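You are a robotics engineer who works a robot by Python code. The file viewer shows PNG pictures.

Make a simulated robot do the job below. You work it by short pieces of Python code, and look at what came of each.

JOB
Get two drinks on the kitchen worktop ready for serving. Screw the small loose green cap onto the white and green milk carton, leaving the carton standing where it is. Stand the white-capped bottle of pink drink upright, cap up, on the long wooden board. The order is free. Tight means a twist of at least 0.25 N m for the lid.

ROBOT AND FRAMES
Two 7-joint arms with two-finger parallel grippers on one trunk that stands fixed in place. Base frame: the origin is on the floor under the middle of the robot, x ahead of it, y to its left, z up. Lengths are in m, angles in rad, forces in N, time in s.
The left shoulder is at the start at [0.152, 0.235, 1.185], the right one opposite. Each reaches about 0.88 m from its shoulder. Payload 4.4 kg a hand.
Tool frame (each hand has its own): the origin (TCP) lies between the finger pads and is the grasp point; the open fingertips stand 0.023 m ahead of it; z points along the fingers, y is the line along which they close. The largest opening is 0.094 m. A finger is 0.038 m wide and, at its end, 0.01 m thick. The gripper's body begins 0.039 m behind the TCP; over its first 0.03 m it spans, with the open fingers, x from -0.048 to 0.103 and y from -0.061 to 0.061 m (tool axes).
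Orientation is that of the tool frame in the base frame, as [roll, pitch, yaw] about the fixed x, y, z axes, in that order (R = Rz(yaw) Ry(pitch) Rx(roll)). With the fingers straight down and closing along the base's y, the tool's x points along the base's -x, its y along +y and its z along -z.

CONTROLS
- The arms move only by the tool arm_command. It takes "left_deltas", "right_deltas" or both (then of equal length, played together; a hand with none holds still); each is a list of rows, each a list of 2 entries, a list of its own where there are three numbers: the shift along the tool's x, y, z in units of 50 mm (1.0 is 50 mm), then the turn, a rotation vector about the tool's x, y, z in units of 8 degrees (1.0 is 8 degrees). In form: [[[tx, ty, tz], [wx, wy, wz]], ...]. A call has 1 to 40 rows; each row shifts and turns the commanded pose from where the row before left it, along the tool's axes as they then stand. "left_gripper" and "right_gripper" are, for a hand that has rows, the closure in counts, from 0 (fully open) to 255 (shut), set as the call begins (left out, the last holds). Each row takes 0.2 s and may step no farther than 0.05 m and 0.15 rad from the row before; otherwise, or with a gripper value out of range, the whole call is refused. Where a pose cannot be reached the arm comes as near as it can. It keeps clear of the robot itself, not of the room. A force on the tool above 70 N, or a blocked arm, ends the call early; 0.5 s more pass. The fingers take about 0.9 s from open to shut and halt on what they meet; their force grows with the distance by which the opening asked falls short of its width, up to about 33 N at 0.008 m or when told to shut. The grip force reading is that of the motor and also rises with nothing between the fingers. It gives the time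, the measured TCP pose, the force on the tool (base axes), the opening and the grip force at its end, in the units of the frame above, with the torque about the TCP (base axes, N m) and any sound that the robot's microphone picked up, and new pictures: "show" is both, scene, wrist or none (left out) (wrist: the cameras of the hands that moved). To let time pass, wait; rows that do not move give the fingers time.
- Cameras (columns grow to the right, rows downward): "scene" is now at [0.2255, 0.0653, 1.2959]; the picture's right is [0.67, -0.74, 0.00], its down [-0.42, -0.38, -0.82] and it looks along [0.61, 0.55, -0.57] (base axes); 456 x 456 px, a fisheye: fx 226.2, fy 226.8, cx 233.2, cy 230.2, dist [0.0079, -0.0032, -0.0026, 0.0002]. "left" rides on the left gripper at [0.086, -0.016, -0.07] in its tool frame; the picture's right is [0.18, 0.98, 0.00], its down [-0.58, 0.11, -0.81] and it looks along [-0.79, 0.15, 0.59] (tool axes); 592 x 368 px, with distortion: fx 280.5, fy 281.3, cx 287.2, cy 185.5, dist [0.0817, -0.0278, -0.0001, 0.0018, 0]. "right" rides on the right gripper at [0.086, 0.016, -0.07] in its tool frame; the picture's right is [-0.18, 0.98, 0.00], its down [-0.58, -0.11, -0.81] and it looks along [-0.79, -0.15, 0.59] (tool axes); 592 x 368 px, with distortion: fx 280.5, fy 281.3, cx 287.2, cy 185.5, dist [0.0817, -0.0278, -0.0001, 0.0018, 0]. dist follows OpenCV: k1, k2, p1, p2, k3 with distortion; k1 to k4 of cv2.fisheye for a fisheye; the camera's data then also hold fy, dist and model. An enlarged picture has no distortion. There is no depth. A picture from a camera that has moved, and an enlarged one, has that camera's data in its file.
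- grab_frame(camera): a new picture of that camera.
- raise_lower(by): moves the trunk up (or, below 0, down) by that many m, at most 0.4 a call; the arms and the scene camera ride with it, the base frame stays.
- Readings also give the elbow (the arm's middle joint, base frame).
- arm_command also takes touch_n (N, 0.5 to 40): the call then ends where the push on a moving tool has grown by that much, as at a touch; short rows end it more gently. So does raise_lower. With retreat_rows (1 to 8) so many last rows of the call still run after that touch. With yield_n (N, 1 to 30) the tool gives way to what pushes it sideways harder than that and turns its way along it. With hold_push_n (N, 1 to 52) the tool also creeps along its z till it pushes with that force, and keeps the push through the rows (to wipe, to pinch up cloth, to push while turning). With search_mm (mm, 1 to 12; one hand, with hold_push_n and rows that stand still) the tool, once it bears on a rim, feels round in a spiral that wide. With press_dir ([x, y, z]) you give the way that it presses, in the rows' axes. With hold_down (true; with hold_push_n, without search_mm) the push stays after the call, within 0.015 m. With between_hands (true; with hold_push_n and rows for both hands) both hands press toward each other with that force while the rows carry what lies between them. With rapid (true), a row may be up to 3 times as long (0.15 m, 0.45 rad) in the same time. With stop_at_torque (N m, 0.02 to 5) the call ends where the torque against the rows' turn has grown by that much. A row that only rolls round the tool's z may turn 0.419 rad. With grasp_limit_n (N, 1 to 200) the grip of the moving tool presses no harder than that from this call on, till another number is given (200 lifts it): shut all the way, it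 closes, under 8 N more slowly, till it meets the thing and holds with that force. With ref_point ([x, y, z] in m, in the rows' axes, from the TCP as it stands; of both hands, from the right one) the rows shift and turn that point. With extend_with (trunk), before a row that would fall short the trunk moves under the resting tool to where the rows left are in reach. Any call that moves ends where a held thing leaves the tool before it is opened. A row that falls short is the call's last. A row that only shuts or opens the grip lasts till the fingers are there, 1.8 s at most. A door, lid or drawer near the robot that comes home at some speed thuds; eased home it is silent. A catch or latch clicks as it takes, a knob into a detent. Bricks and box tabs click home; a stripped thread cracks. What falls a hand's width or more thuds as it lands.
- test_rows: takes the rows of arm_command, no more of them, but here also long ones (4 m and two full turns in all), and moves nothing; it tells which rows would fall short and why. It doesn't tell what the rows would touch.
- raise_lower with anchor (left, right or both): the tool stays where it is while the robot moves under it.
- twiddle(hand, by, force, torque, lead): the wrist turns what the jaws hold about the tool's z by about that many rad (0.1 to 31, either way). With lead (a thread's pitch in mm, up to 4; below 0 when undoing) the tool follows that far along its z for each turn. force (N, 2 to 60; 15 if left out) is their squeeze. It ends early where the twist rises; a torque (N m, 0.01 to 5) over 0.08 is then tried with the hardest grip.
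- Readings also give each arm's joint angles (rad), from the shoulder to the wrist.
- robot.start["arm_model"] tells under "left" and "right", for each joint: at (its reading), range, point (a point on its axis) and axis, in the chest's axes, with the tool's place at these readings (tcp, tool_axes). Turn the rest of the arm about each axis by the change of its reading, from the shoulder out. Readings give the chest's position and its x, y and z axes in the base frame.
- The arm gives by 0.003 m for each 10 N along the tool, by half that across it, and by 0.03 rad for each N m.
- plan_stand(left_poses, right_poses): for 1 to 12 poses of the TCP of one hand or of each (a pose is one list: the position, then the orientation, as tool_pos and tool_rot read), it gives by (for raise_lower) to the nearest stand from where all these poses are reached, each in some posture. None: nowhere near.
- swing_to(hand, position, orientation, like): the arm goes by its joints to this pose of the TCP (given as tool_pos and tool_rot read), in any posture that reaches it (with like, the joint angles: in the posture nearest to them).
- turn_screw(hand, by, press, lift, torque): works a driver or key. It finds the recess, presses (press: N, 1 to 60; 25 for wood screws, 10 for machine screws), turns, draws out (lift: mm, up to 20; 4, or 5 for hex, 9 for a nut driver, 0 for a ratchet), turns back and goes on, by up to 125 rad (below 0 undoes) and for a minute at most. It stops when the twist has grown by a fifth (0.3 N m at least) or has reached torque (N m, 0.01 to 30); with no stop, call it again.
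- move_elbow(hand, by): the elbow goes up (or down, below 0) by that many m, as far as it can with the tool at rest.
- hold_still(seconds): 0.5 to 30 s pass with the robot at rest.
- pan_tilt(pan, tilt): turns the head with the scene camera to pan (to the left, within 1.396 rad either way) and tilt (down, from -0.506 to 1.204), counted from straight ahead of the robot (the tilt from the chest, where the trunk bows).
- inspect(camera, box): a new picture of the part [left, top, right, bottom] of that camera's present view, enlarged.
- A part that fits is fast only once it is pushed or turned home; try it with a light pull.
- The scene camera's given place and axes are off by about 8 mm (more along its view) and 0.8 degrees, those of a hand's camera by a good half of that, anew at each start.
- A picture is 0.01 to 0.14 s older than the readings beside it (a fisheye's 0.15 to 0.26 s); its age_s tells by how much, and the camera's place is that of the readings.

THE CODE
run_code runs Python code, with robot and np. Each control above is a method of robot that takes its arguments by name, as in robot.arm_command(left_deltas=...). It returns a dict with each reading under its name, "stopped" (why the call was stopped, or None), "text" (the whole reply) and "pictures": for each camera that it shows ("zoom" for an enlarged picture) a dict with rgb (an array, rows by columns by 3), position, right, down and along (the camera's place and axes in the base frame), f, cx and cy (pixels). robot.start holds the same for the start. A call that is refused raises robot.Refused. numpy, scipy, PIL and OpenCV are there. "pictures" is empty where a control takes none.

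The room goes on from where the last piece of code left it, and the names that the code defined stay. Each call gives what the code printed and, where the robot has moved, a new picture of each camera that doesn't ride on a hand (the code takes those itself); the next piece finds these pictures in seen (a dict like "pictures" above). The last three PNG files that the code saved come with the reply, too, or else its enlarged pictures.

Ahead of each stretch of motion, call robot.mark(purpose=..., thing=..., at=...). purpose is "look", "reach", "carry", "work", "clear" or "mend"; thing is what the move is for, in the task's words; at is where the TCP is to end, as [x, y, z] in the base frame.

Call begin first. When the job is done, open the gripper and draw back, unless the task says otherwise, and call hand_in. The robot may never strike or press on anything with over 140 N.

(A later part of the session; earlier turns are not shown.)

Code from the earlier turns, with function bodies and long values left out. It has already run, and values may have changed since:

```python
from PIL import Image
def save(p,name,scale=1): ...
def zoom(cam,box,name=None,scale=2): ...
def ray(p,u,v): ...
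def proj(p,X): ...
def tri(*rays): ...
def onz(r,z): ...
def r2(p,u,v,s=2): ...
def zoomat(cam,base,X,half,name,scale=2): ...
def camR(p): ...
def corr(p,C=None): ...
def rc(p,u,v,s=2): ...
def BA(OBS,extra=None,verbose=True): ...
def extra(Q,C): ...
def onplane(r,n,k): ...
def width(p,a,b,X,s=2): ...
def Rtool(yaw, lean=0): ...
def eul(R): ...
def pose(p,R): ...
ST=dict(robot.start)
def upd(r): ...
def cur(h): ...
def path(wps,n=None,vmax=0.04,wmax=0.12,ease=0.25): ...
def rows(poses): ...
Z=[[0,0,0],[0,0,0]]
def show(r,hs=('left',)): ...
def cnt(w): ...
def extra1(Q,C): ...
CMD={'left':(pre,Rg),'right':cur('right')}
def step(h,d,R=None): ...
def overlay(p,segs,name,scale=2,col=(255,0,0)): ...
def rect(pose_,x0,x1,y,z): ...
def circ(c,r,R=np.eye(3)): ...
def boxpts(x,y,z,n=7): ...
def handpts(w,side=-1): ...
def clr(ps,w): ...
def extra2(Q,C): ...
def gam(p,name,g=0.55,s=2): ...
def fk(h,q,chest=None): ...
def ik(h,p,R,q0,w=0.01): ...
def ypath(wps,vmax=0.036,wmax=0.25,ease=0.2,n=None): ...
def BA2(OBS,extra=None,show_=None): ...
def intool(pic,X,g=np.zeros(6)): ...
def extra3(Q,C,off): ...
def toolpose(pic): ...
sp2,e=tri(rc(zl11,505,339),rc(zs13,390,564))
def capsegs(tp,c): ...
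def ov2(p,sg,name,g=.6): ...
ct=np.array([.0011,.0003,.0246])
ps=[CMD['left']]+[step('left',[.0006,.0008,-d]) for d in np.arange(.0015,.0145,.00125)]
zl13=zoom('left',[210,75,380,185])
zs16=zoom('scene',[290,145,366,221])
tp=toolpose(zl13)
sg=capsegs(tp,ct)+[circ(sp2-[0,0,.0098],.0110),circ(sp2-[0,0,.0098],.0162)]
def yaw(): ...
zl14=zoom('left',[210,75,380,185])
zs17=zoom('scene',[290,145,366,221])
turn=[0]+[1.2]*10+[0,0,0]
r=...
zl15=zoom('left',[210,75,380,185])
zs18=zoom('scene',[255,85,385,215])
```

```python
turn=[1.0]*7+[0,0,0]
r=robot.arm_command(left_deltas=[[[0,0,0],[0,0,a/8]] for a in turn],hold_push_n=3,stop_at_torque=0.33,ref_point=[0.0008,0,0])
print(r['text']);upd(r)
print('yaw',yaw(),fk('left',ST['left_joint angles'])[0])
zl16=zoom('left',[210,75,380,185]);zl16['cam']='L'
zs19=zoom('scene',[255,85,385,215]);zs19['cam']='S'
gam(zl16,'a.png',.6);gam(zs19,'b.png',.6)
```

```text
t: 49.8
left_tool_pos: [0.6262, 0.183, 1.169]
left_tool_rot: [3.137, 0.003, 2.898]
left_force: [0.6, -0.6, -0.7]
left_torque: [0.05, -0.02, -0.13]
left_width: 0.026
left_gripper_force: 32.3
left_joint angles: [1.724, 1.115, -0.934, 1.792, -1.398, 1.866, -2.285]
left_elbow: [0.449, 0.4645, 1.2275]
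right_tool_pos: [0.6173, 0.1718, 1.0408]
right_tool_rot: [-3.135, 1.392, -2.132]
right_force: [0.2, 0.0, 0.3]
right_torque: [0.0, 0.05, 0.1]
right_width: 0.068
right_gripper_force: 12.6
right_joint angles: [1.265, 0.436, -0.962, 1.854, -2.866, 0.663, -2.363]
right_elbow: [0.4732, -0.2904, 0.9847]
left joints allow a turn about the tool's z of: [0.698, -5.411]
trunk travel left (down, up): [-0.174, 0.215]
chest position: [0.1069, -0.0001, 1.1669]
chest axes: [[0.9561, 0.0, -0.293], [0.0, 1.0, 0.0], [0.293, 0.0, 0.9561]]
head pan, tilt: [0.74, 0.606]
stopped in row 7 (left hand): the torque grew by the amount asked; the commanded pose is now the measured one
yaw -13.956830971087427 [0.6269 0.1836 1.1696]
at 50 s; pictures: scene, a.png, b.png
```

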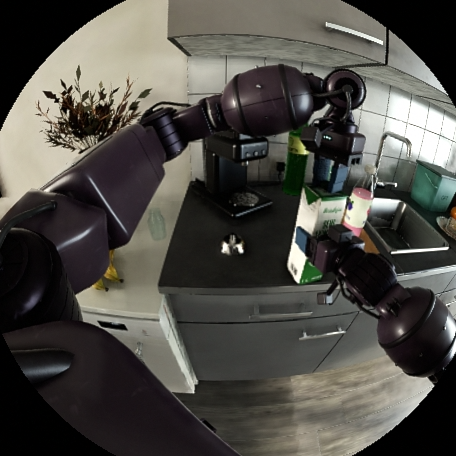

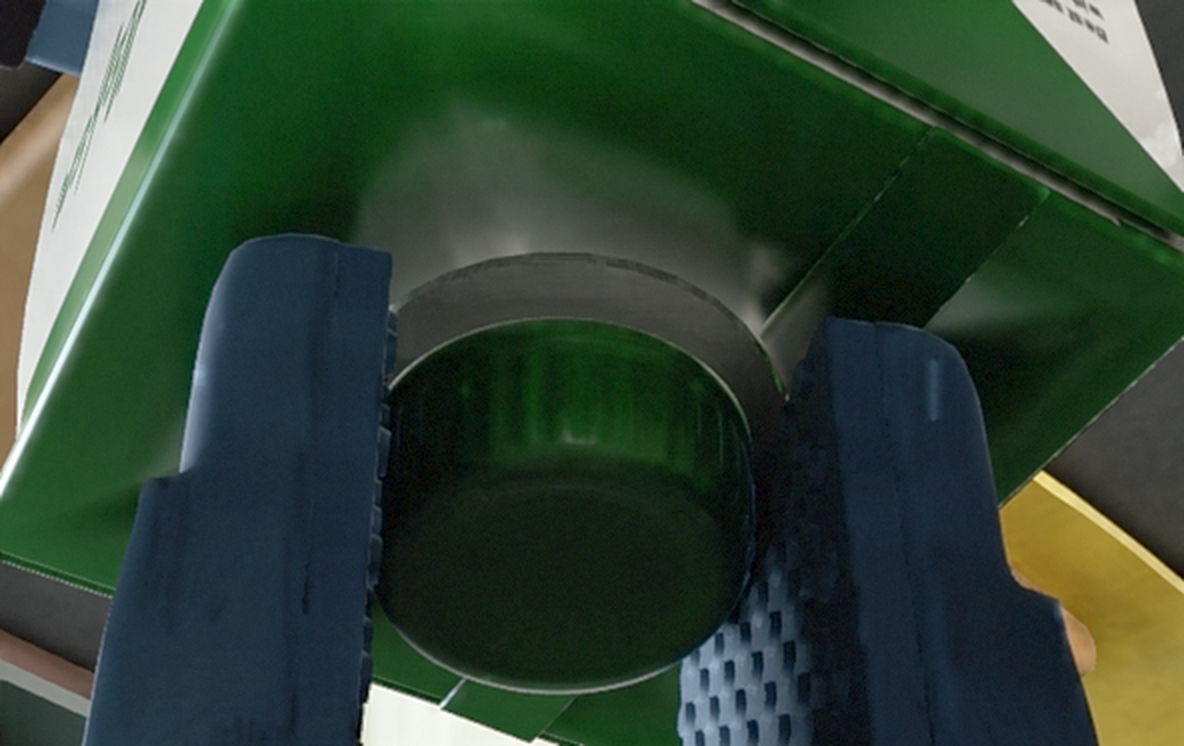

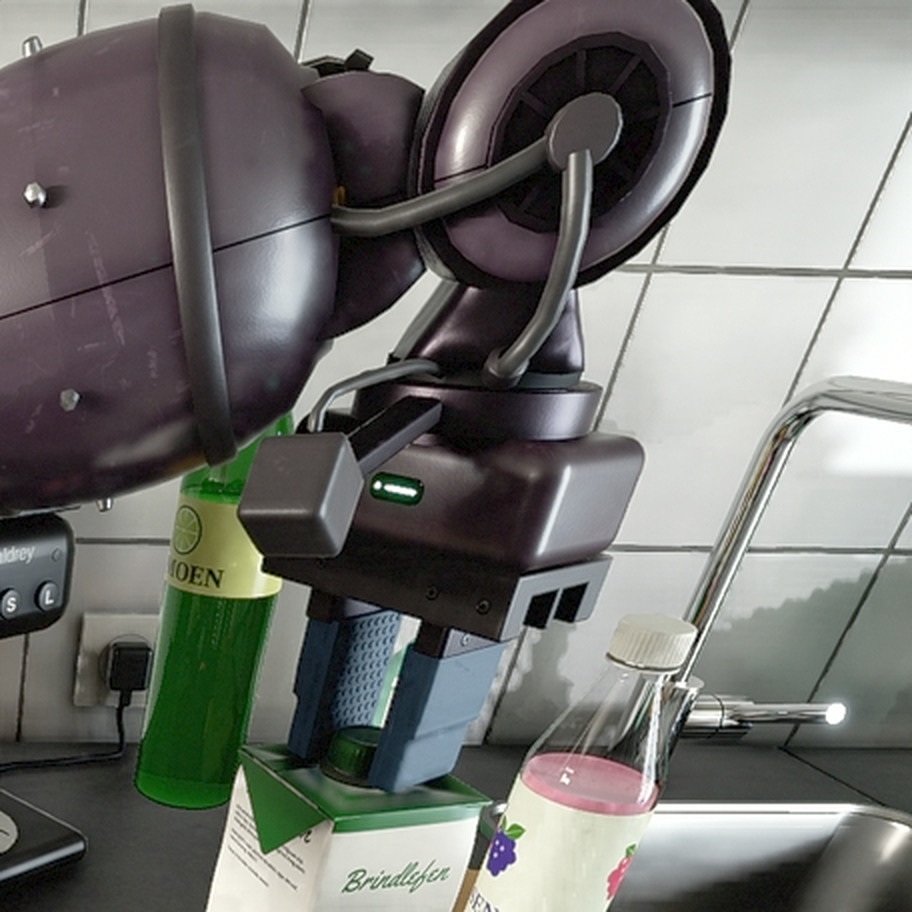

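```python
turn=[0.9,0.9,0,0]
r=robot.arm_command(left_deltas=[[[0,0,0],[0,0,a/8]] for a in turn],stop_at_torque=0.48)
print(r['text']);upd(r)
print('yaw',yaw())
zl17=zoom('left',[210,75,380,185]);zl17['cam']='L'
gam(zl17,'a.png',.6)
```

```text
t: 51.2
left_tool_pos: [0.6267, 0.1828, 1.169]
left_tool_rot: [3.137, 0.004, 2.869]
left_force: [-0.1, -0.8, 0.4]
left_mean force: [0.01, -0.57, -0.79]
left_torque: [0.0, -0.02, 0.34]
left_width: 0.026
left_gripper_force: 32.8
left_joint angles: [1.763, 1.134, -1.0, 1.789, -1.375, 1.824, -2.321]
left_elbow: [0.4458, 0.4647, 1.2382]
right_tool_pos: [0.6174, 0.1718, 1.0408]
right_tool_rot: [3.133, 1.39, -2.157]
right_force: [-0.5, -0.4, 0.6]
right_mean force: [-0.37, 0.27, 0.12]
right_torque: [0.01, 0.09, -0.3]
right_width: 0.0679
right_gripper_force: 12.4
right_joint angles: [1.258, 0.429, -0.958, 1.852, -2.876, 0.675, -2.358]
right_elbow: [0.468, -0.2891, 0.9791]
left joints allow a turn about the tool's z of: [0.698, -5.411]
trunk travel left (down, up): [-0.174, 0.215]
chest position: [0.1054, -0.0005, 1.1664]
chest axes: [[0.957, 0.0, -0.29], [0.0, 1.0, 0.0], [0.29, 0.0, 0.957]]
head pan, tilt: [0.74, 0.606]
yaw -15.618408576966813
at 51 s; pictures: scene, a.png
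```

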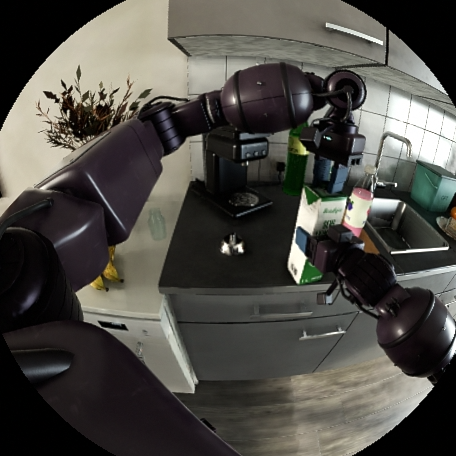

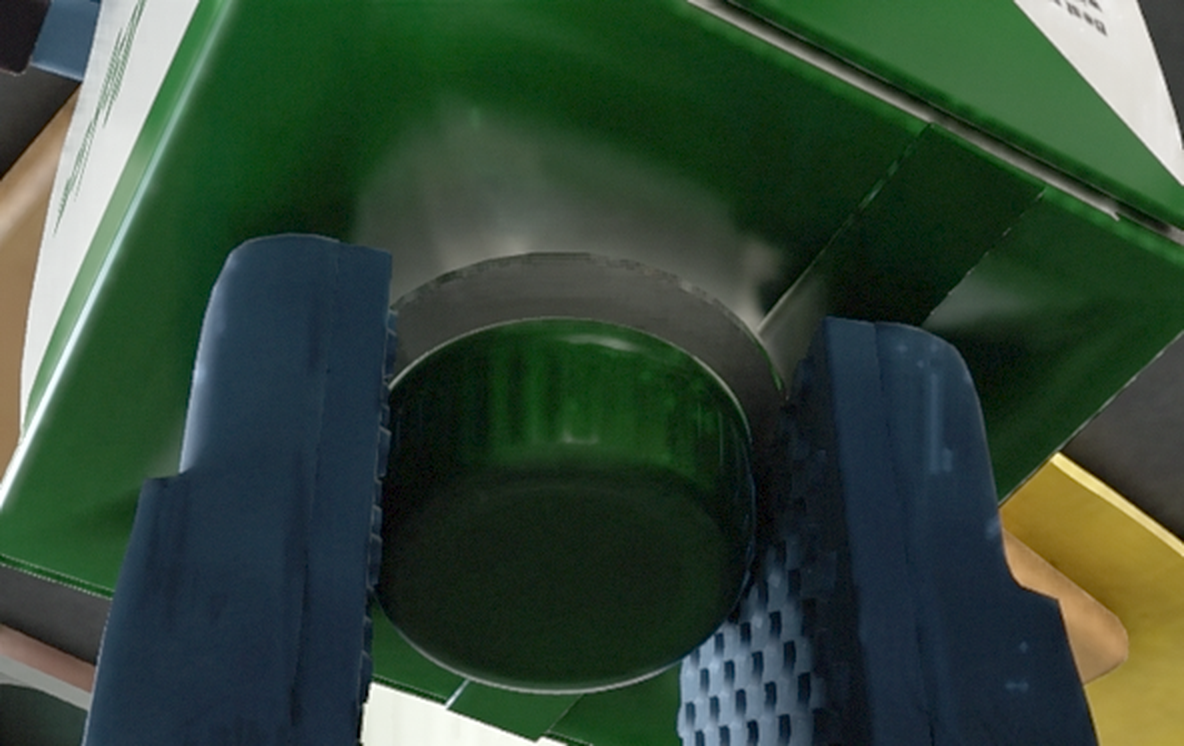

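```python
turn=[0.7,0.7,0.7,0,0]
r=robot.arm_command(left_deltas=[[[0,0,0],[0,0,a/8]] for a in turn],stop_at_torque=0.5)
print(r['text']);upd(r)
print('yaw',yaw())
zl18=zoom('left',[210,75,380,185]);zl18['cam']='L'
zs20=zoom('scene',[290,150,366,226]);zs20['cam']='S'
gam(zl18,'a.png',.6)
im=255*(zs20['rgb']/255.)**.55
Image.fromarray(im[170:320,110:290].astype('uint8')).resize((1080,900),Image.BICUBIC).save('b.png')
```

```text
t: 52.2
left_tool_pos: [0.6263, 0.1828, 1.169]
left_tool_rot: [-3.139, 0.007, 2.832]
left_force: [0.5, -0.6, 0.4]
left_mean force: [0.51, -0.7, -0.35]
left_torque: [-0.09, 0.04, 0.38]
left_width: 0.026
left_gripper_force: 32.5
left_joint angles: [1.803, 1.155, -1.051, 1.796, -1.349, 1.787, -2.363]
left_elbow: [0.442, 0.4694, 1.2453]
right_tool_pos: [0.6172, 0.1718, 1.0408]
right_tool_rot: [-3.138, 1.391, -2.148]
right_force: [-1.3, 0.7, -0.3]
right_mean force: [-0.97, 0.12, 0.44]
right_torque: [0.03, 0.02, -0.34]
right_width: 0.068
right_gripper_force: 13.0
right_joint angles: [1.262, 0.429, -0.956, 1.857, -2.878, 0.681, -2.358]
right_elbow: [0.4675, -0.2883, 0.9809]
left joints allow a turn about the tool's z of: [0.524, -5.411]
trunk travel left (down, up): [-0.174, 0.215]
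chest position: [0.1048, -0.0002, 1.1652]
chest axes: [[0.9559, 0.0, -0.2936], [0.0, 1.0, 0.0001], [0.2936, -0.0001, 0.9559]]
head pan, tilt: [0.74, 0.606]
yaw -17.738352418950875
at 52 s; pictures: scene, a.png, b.png
```

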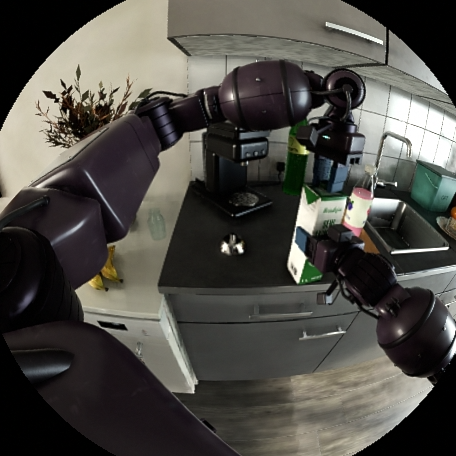

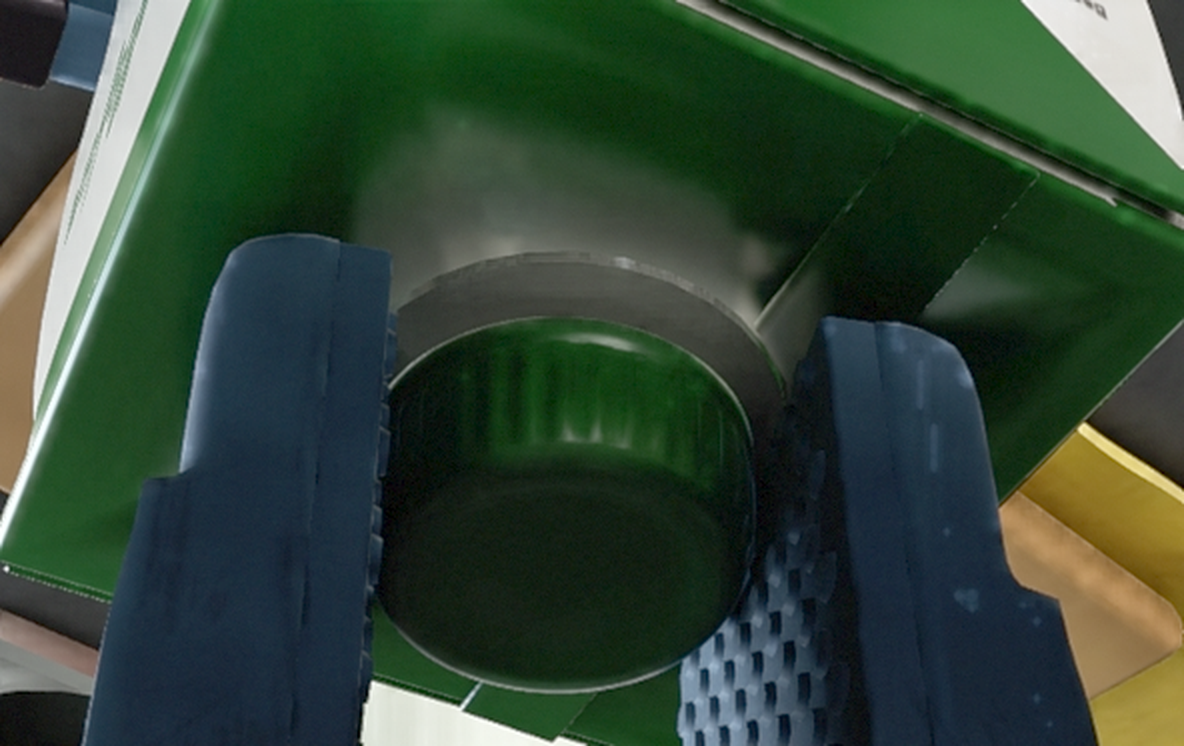

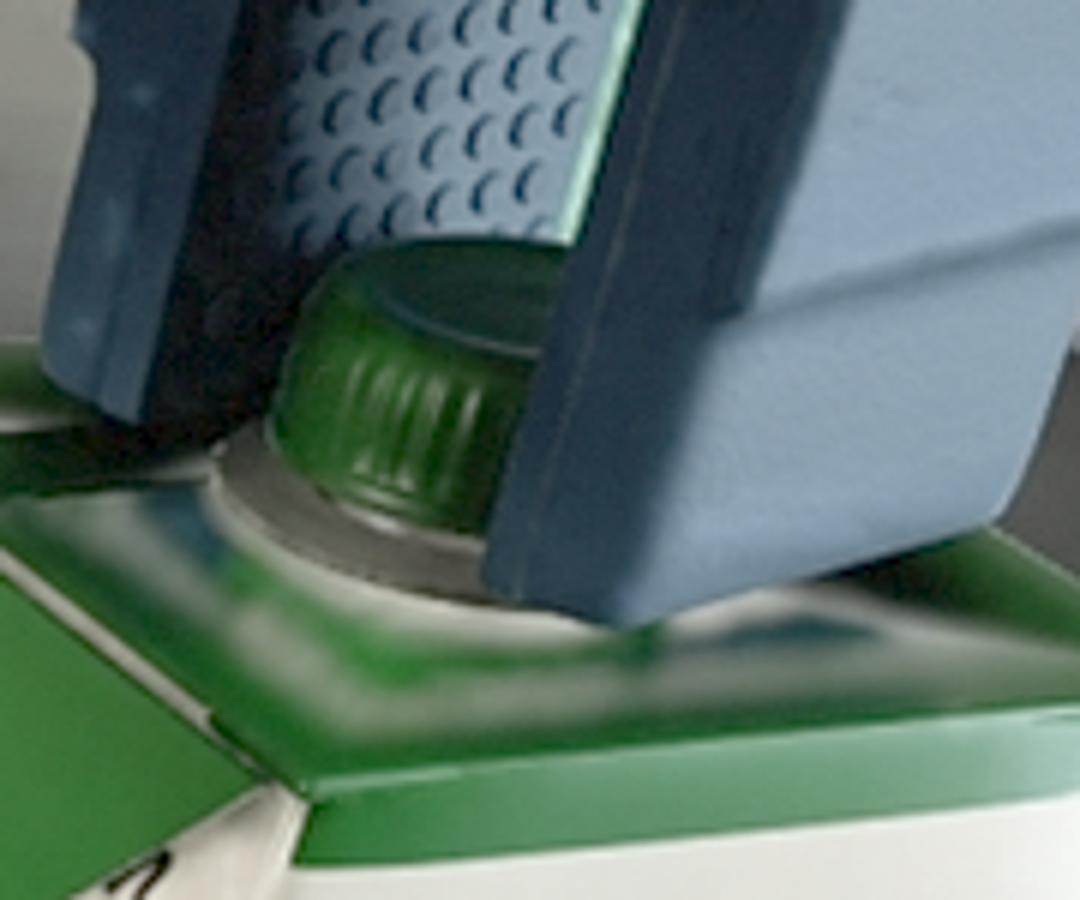

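```python
pL,RL=cur('left');pR,RR_=CMD['right']
endL=pL+[-.10,.045,.085]
psl=path([(pL,RL),(pL+[-.002,.001,.035],RL),(endL,Rtool(0))],n=9,ease=0.3)
psr=path([(pR,RR_),(pR-0.13*RR_[:,2],RR_)],n=9,ease=0.3)
t=robot.test_rows(left_deltas=rows(psl),right_deltas=rows(psr))['text'];print(t)
assert 'every row' in t
robot.mark(purpose='clear',thing='small loose green cap and milk carton',at=[float(v) for v in endL])
r=robot.arm_command(left_deltas=[Z]*4+rows(psl),right_deltas=[Z]*4+rows(psr),left_gripper=0,right_gripper=0,show='wrist');print(r['text']);upd(r)
zoom('scene',[210,130,400,310],'a.png')
zoom('scene',[290,150,366,226],'b.png')
save(r['pictures']['left'],'c.png',2)
```

```text
every row is in reach
t: 55.9
left_tool_pos: [0.5259, 0.2282, 1.2549]
left_tool_rot: [3.131, 0.002, -3.141]
left_force: [0.1, 0.1, -0.9]
left_torque: [0.0, -0.02, -0.02]
left_width: 0.0935
left_gripper_force: 0.1
left_joint angles: [2.047, 1.422, -1.126, 2.011, -1.066, 1.827, -2.0]
left_elbow: [0.365, 0.5152, 1.3171]
right_tool_pos: [0.5497, 0.066, 1.0618]
right_tool_rot: [-3.139, 1.391, -2.142]
right_force: [0.4, 0.6, 0.6]
right_torque: [0.04, 0.02, 0.0]
right_width: 0.0937
right_gripper_force: 0.0
right_joint angles: [1.126, 0.691, -0.876, 2.253, -2.819, 0.785, -2.342]
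right_elbow: [0.4376, -0.3975, 0.9788]
left joints allow a turn about the tool's z of: [1.047, -5.061]
right joints allow a turn about the tool's z of: [2.443, -0.698]
trunk travel left (down, up): [-0.174, 0.215]
chest position: [0.1049, -0.0005, 1.165]
chest axes: [[0.9557, 0.0002, -0.2944], [-0.0001, 1.0, 0.0004], [0.2944, -0.0004, 0.9557]]
head pan, tilt: [0.74, 0.606]
at 56 s; pictures: scene, a.png, b.png, c.png
```

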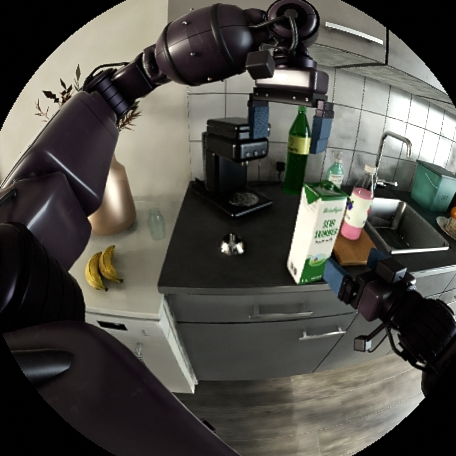

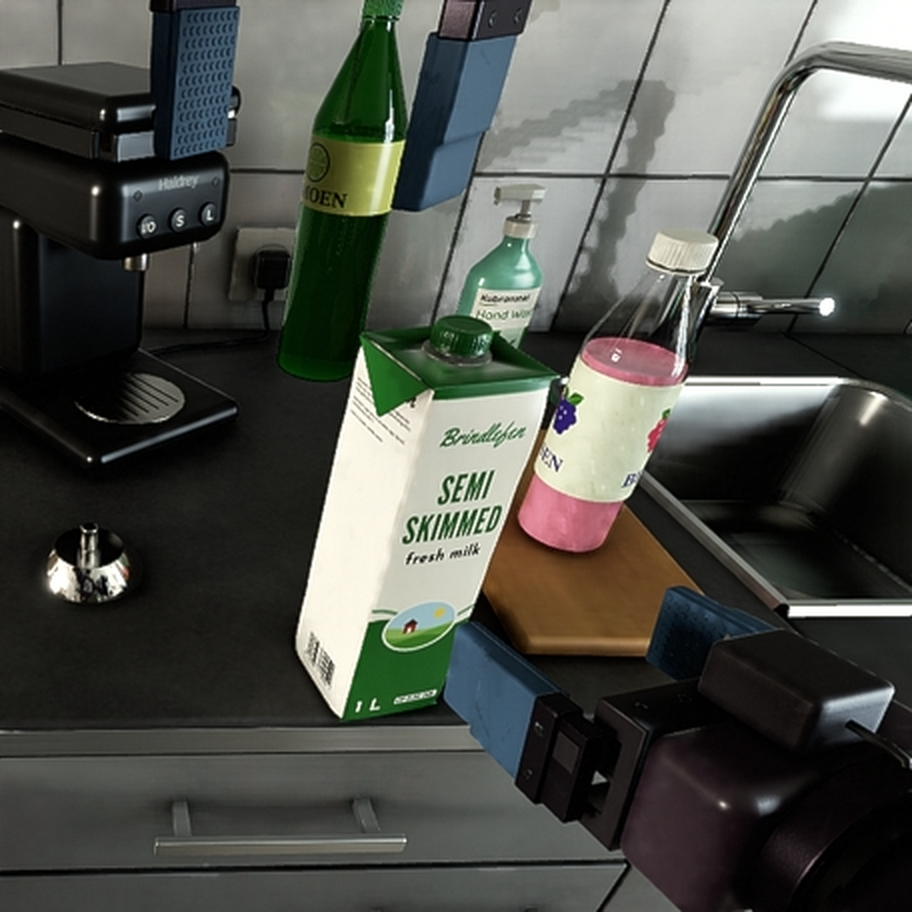

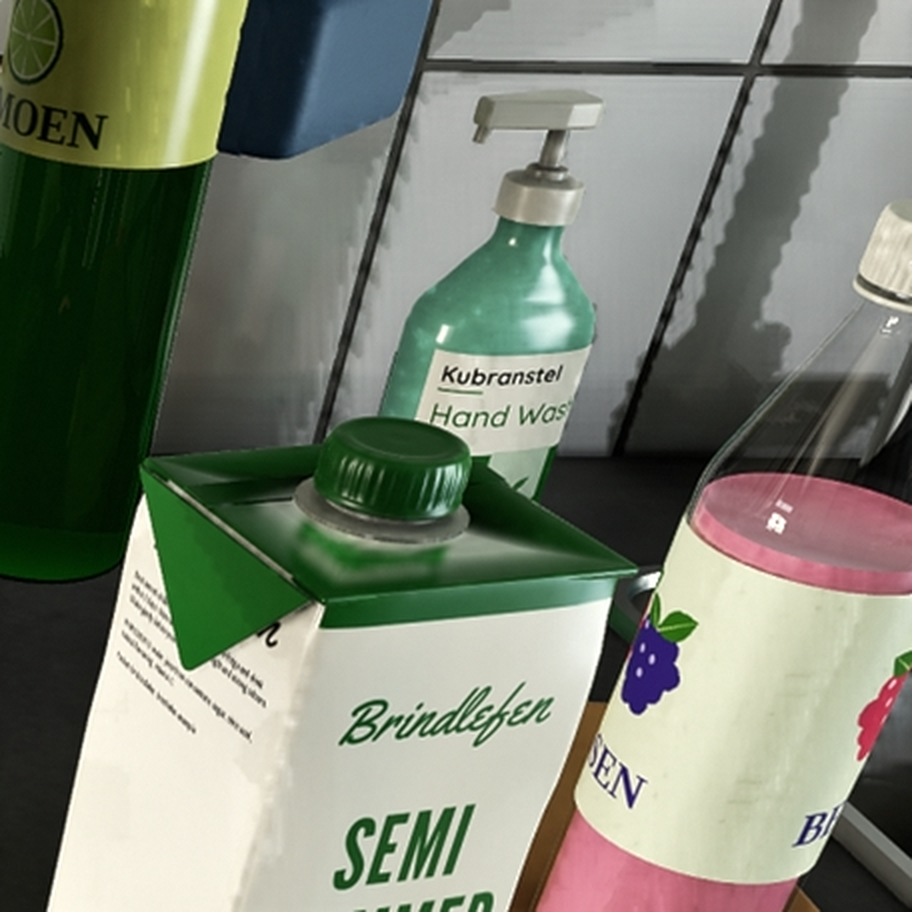

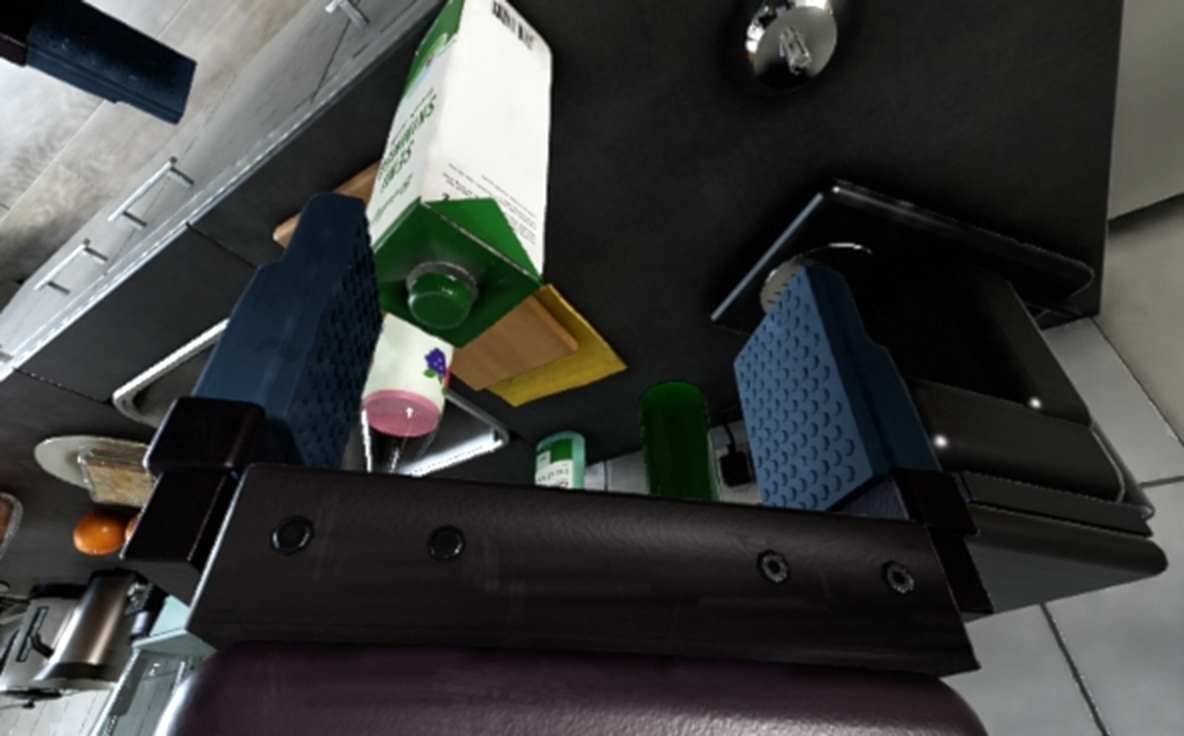

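Request:
hand_in()

```text
Handed in.
```

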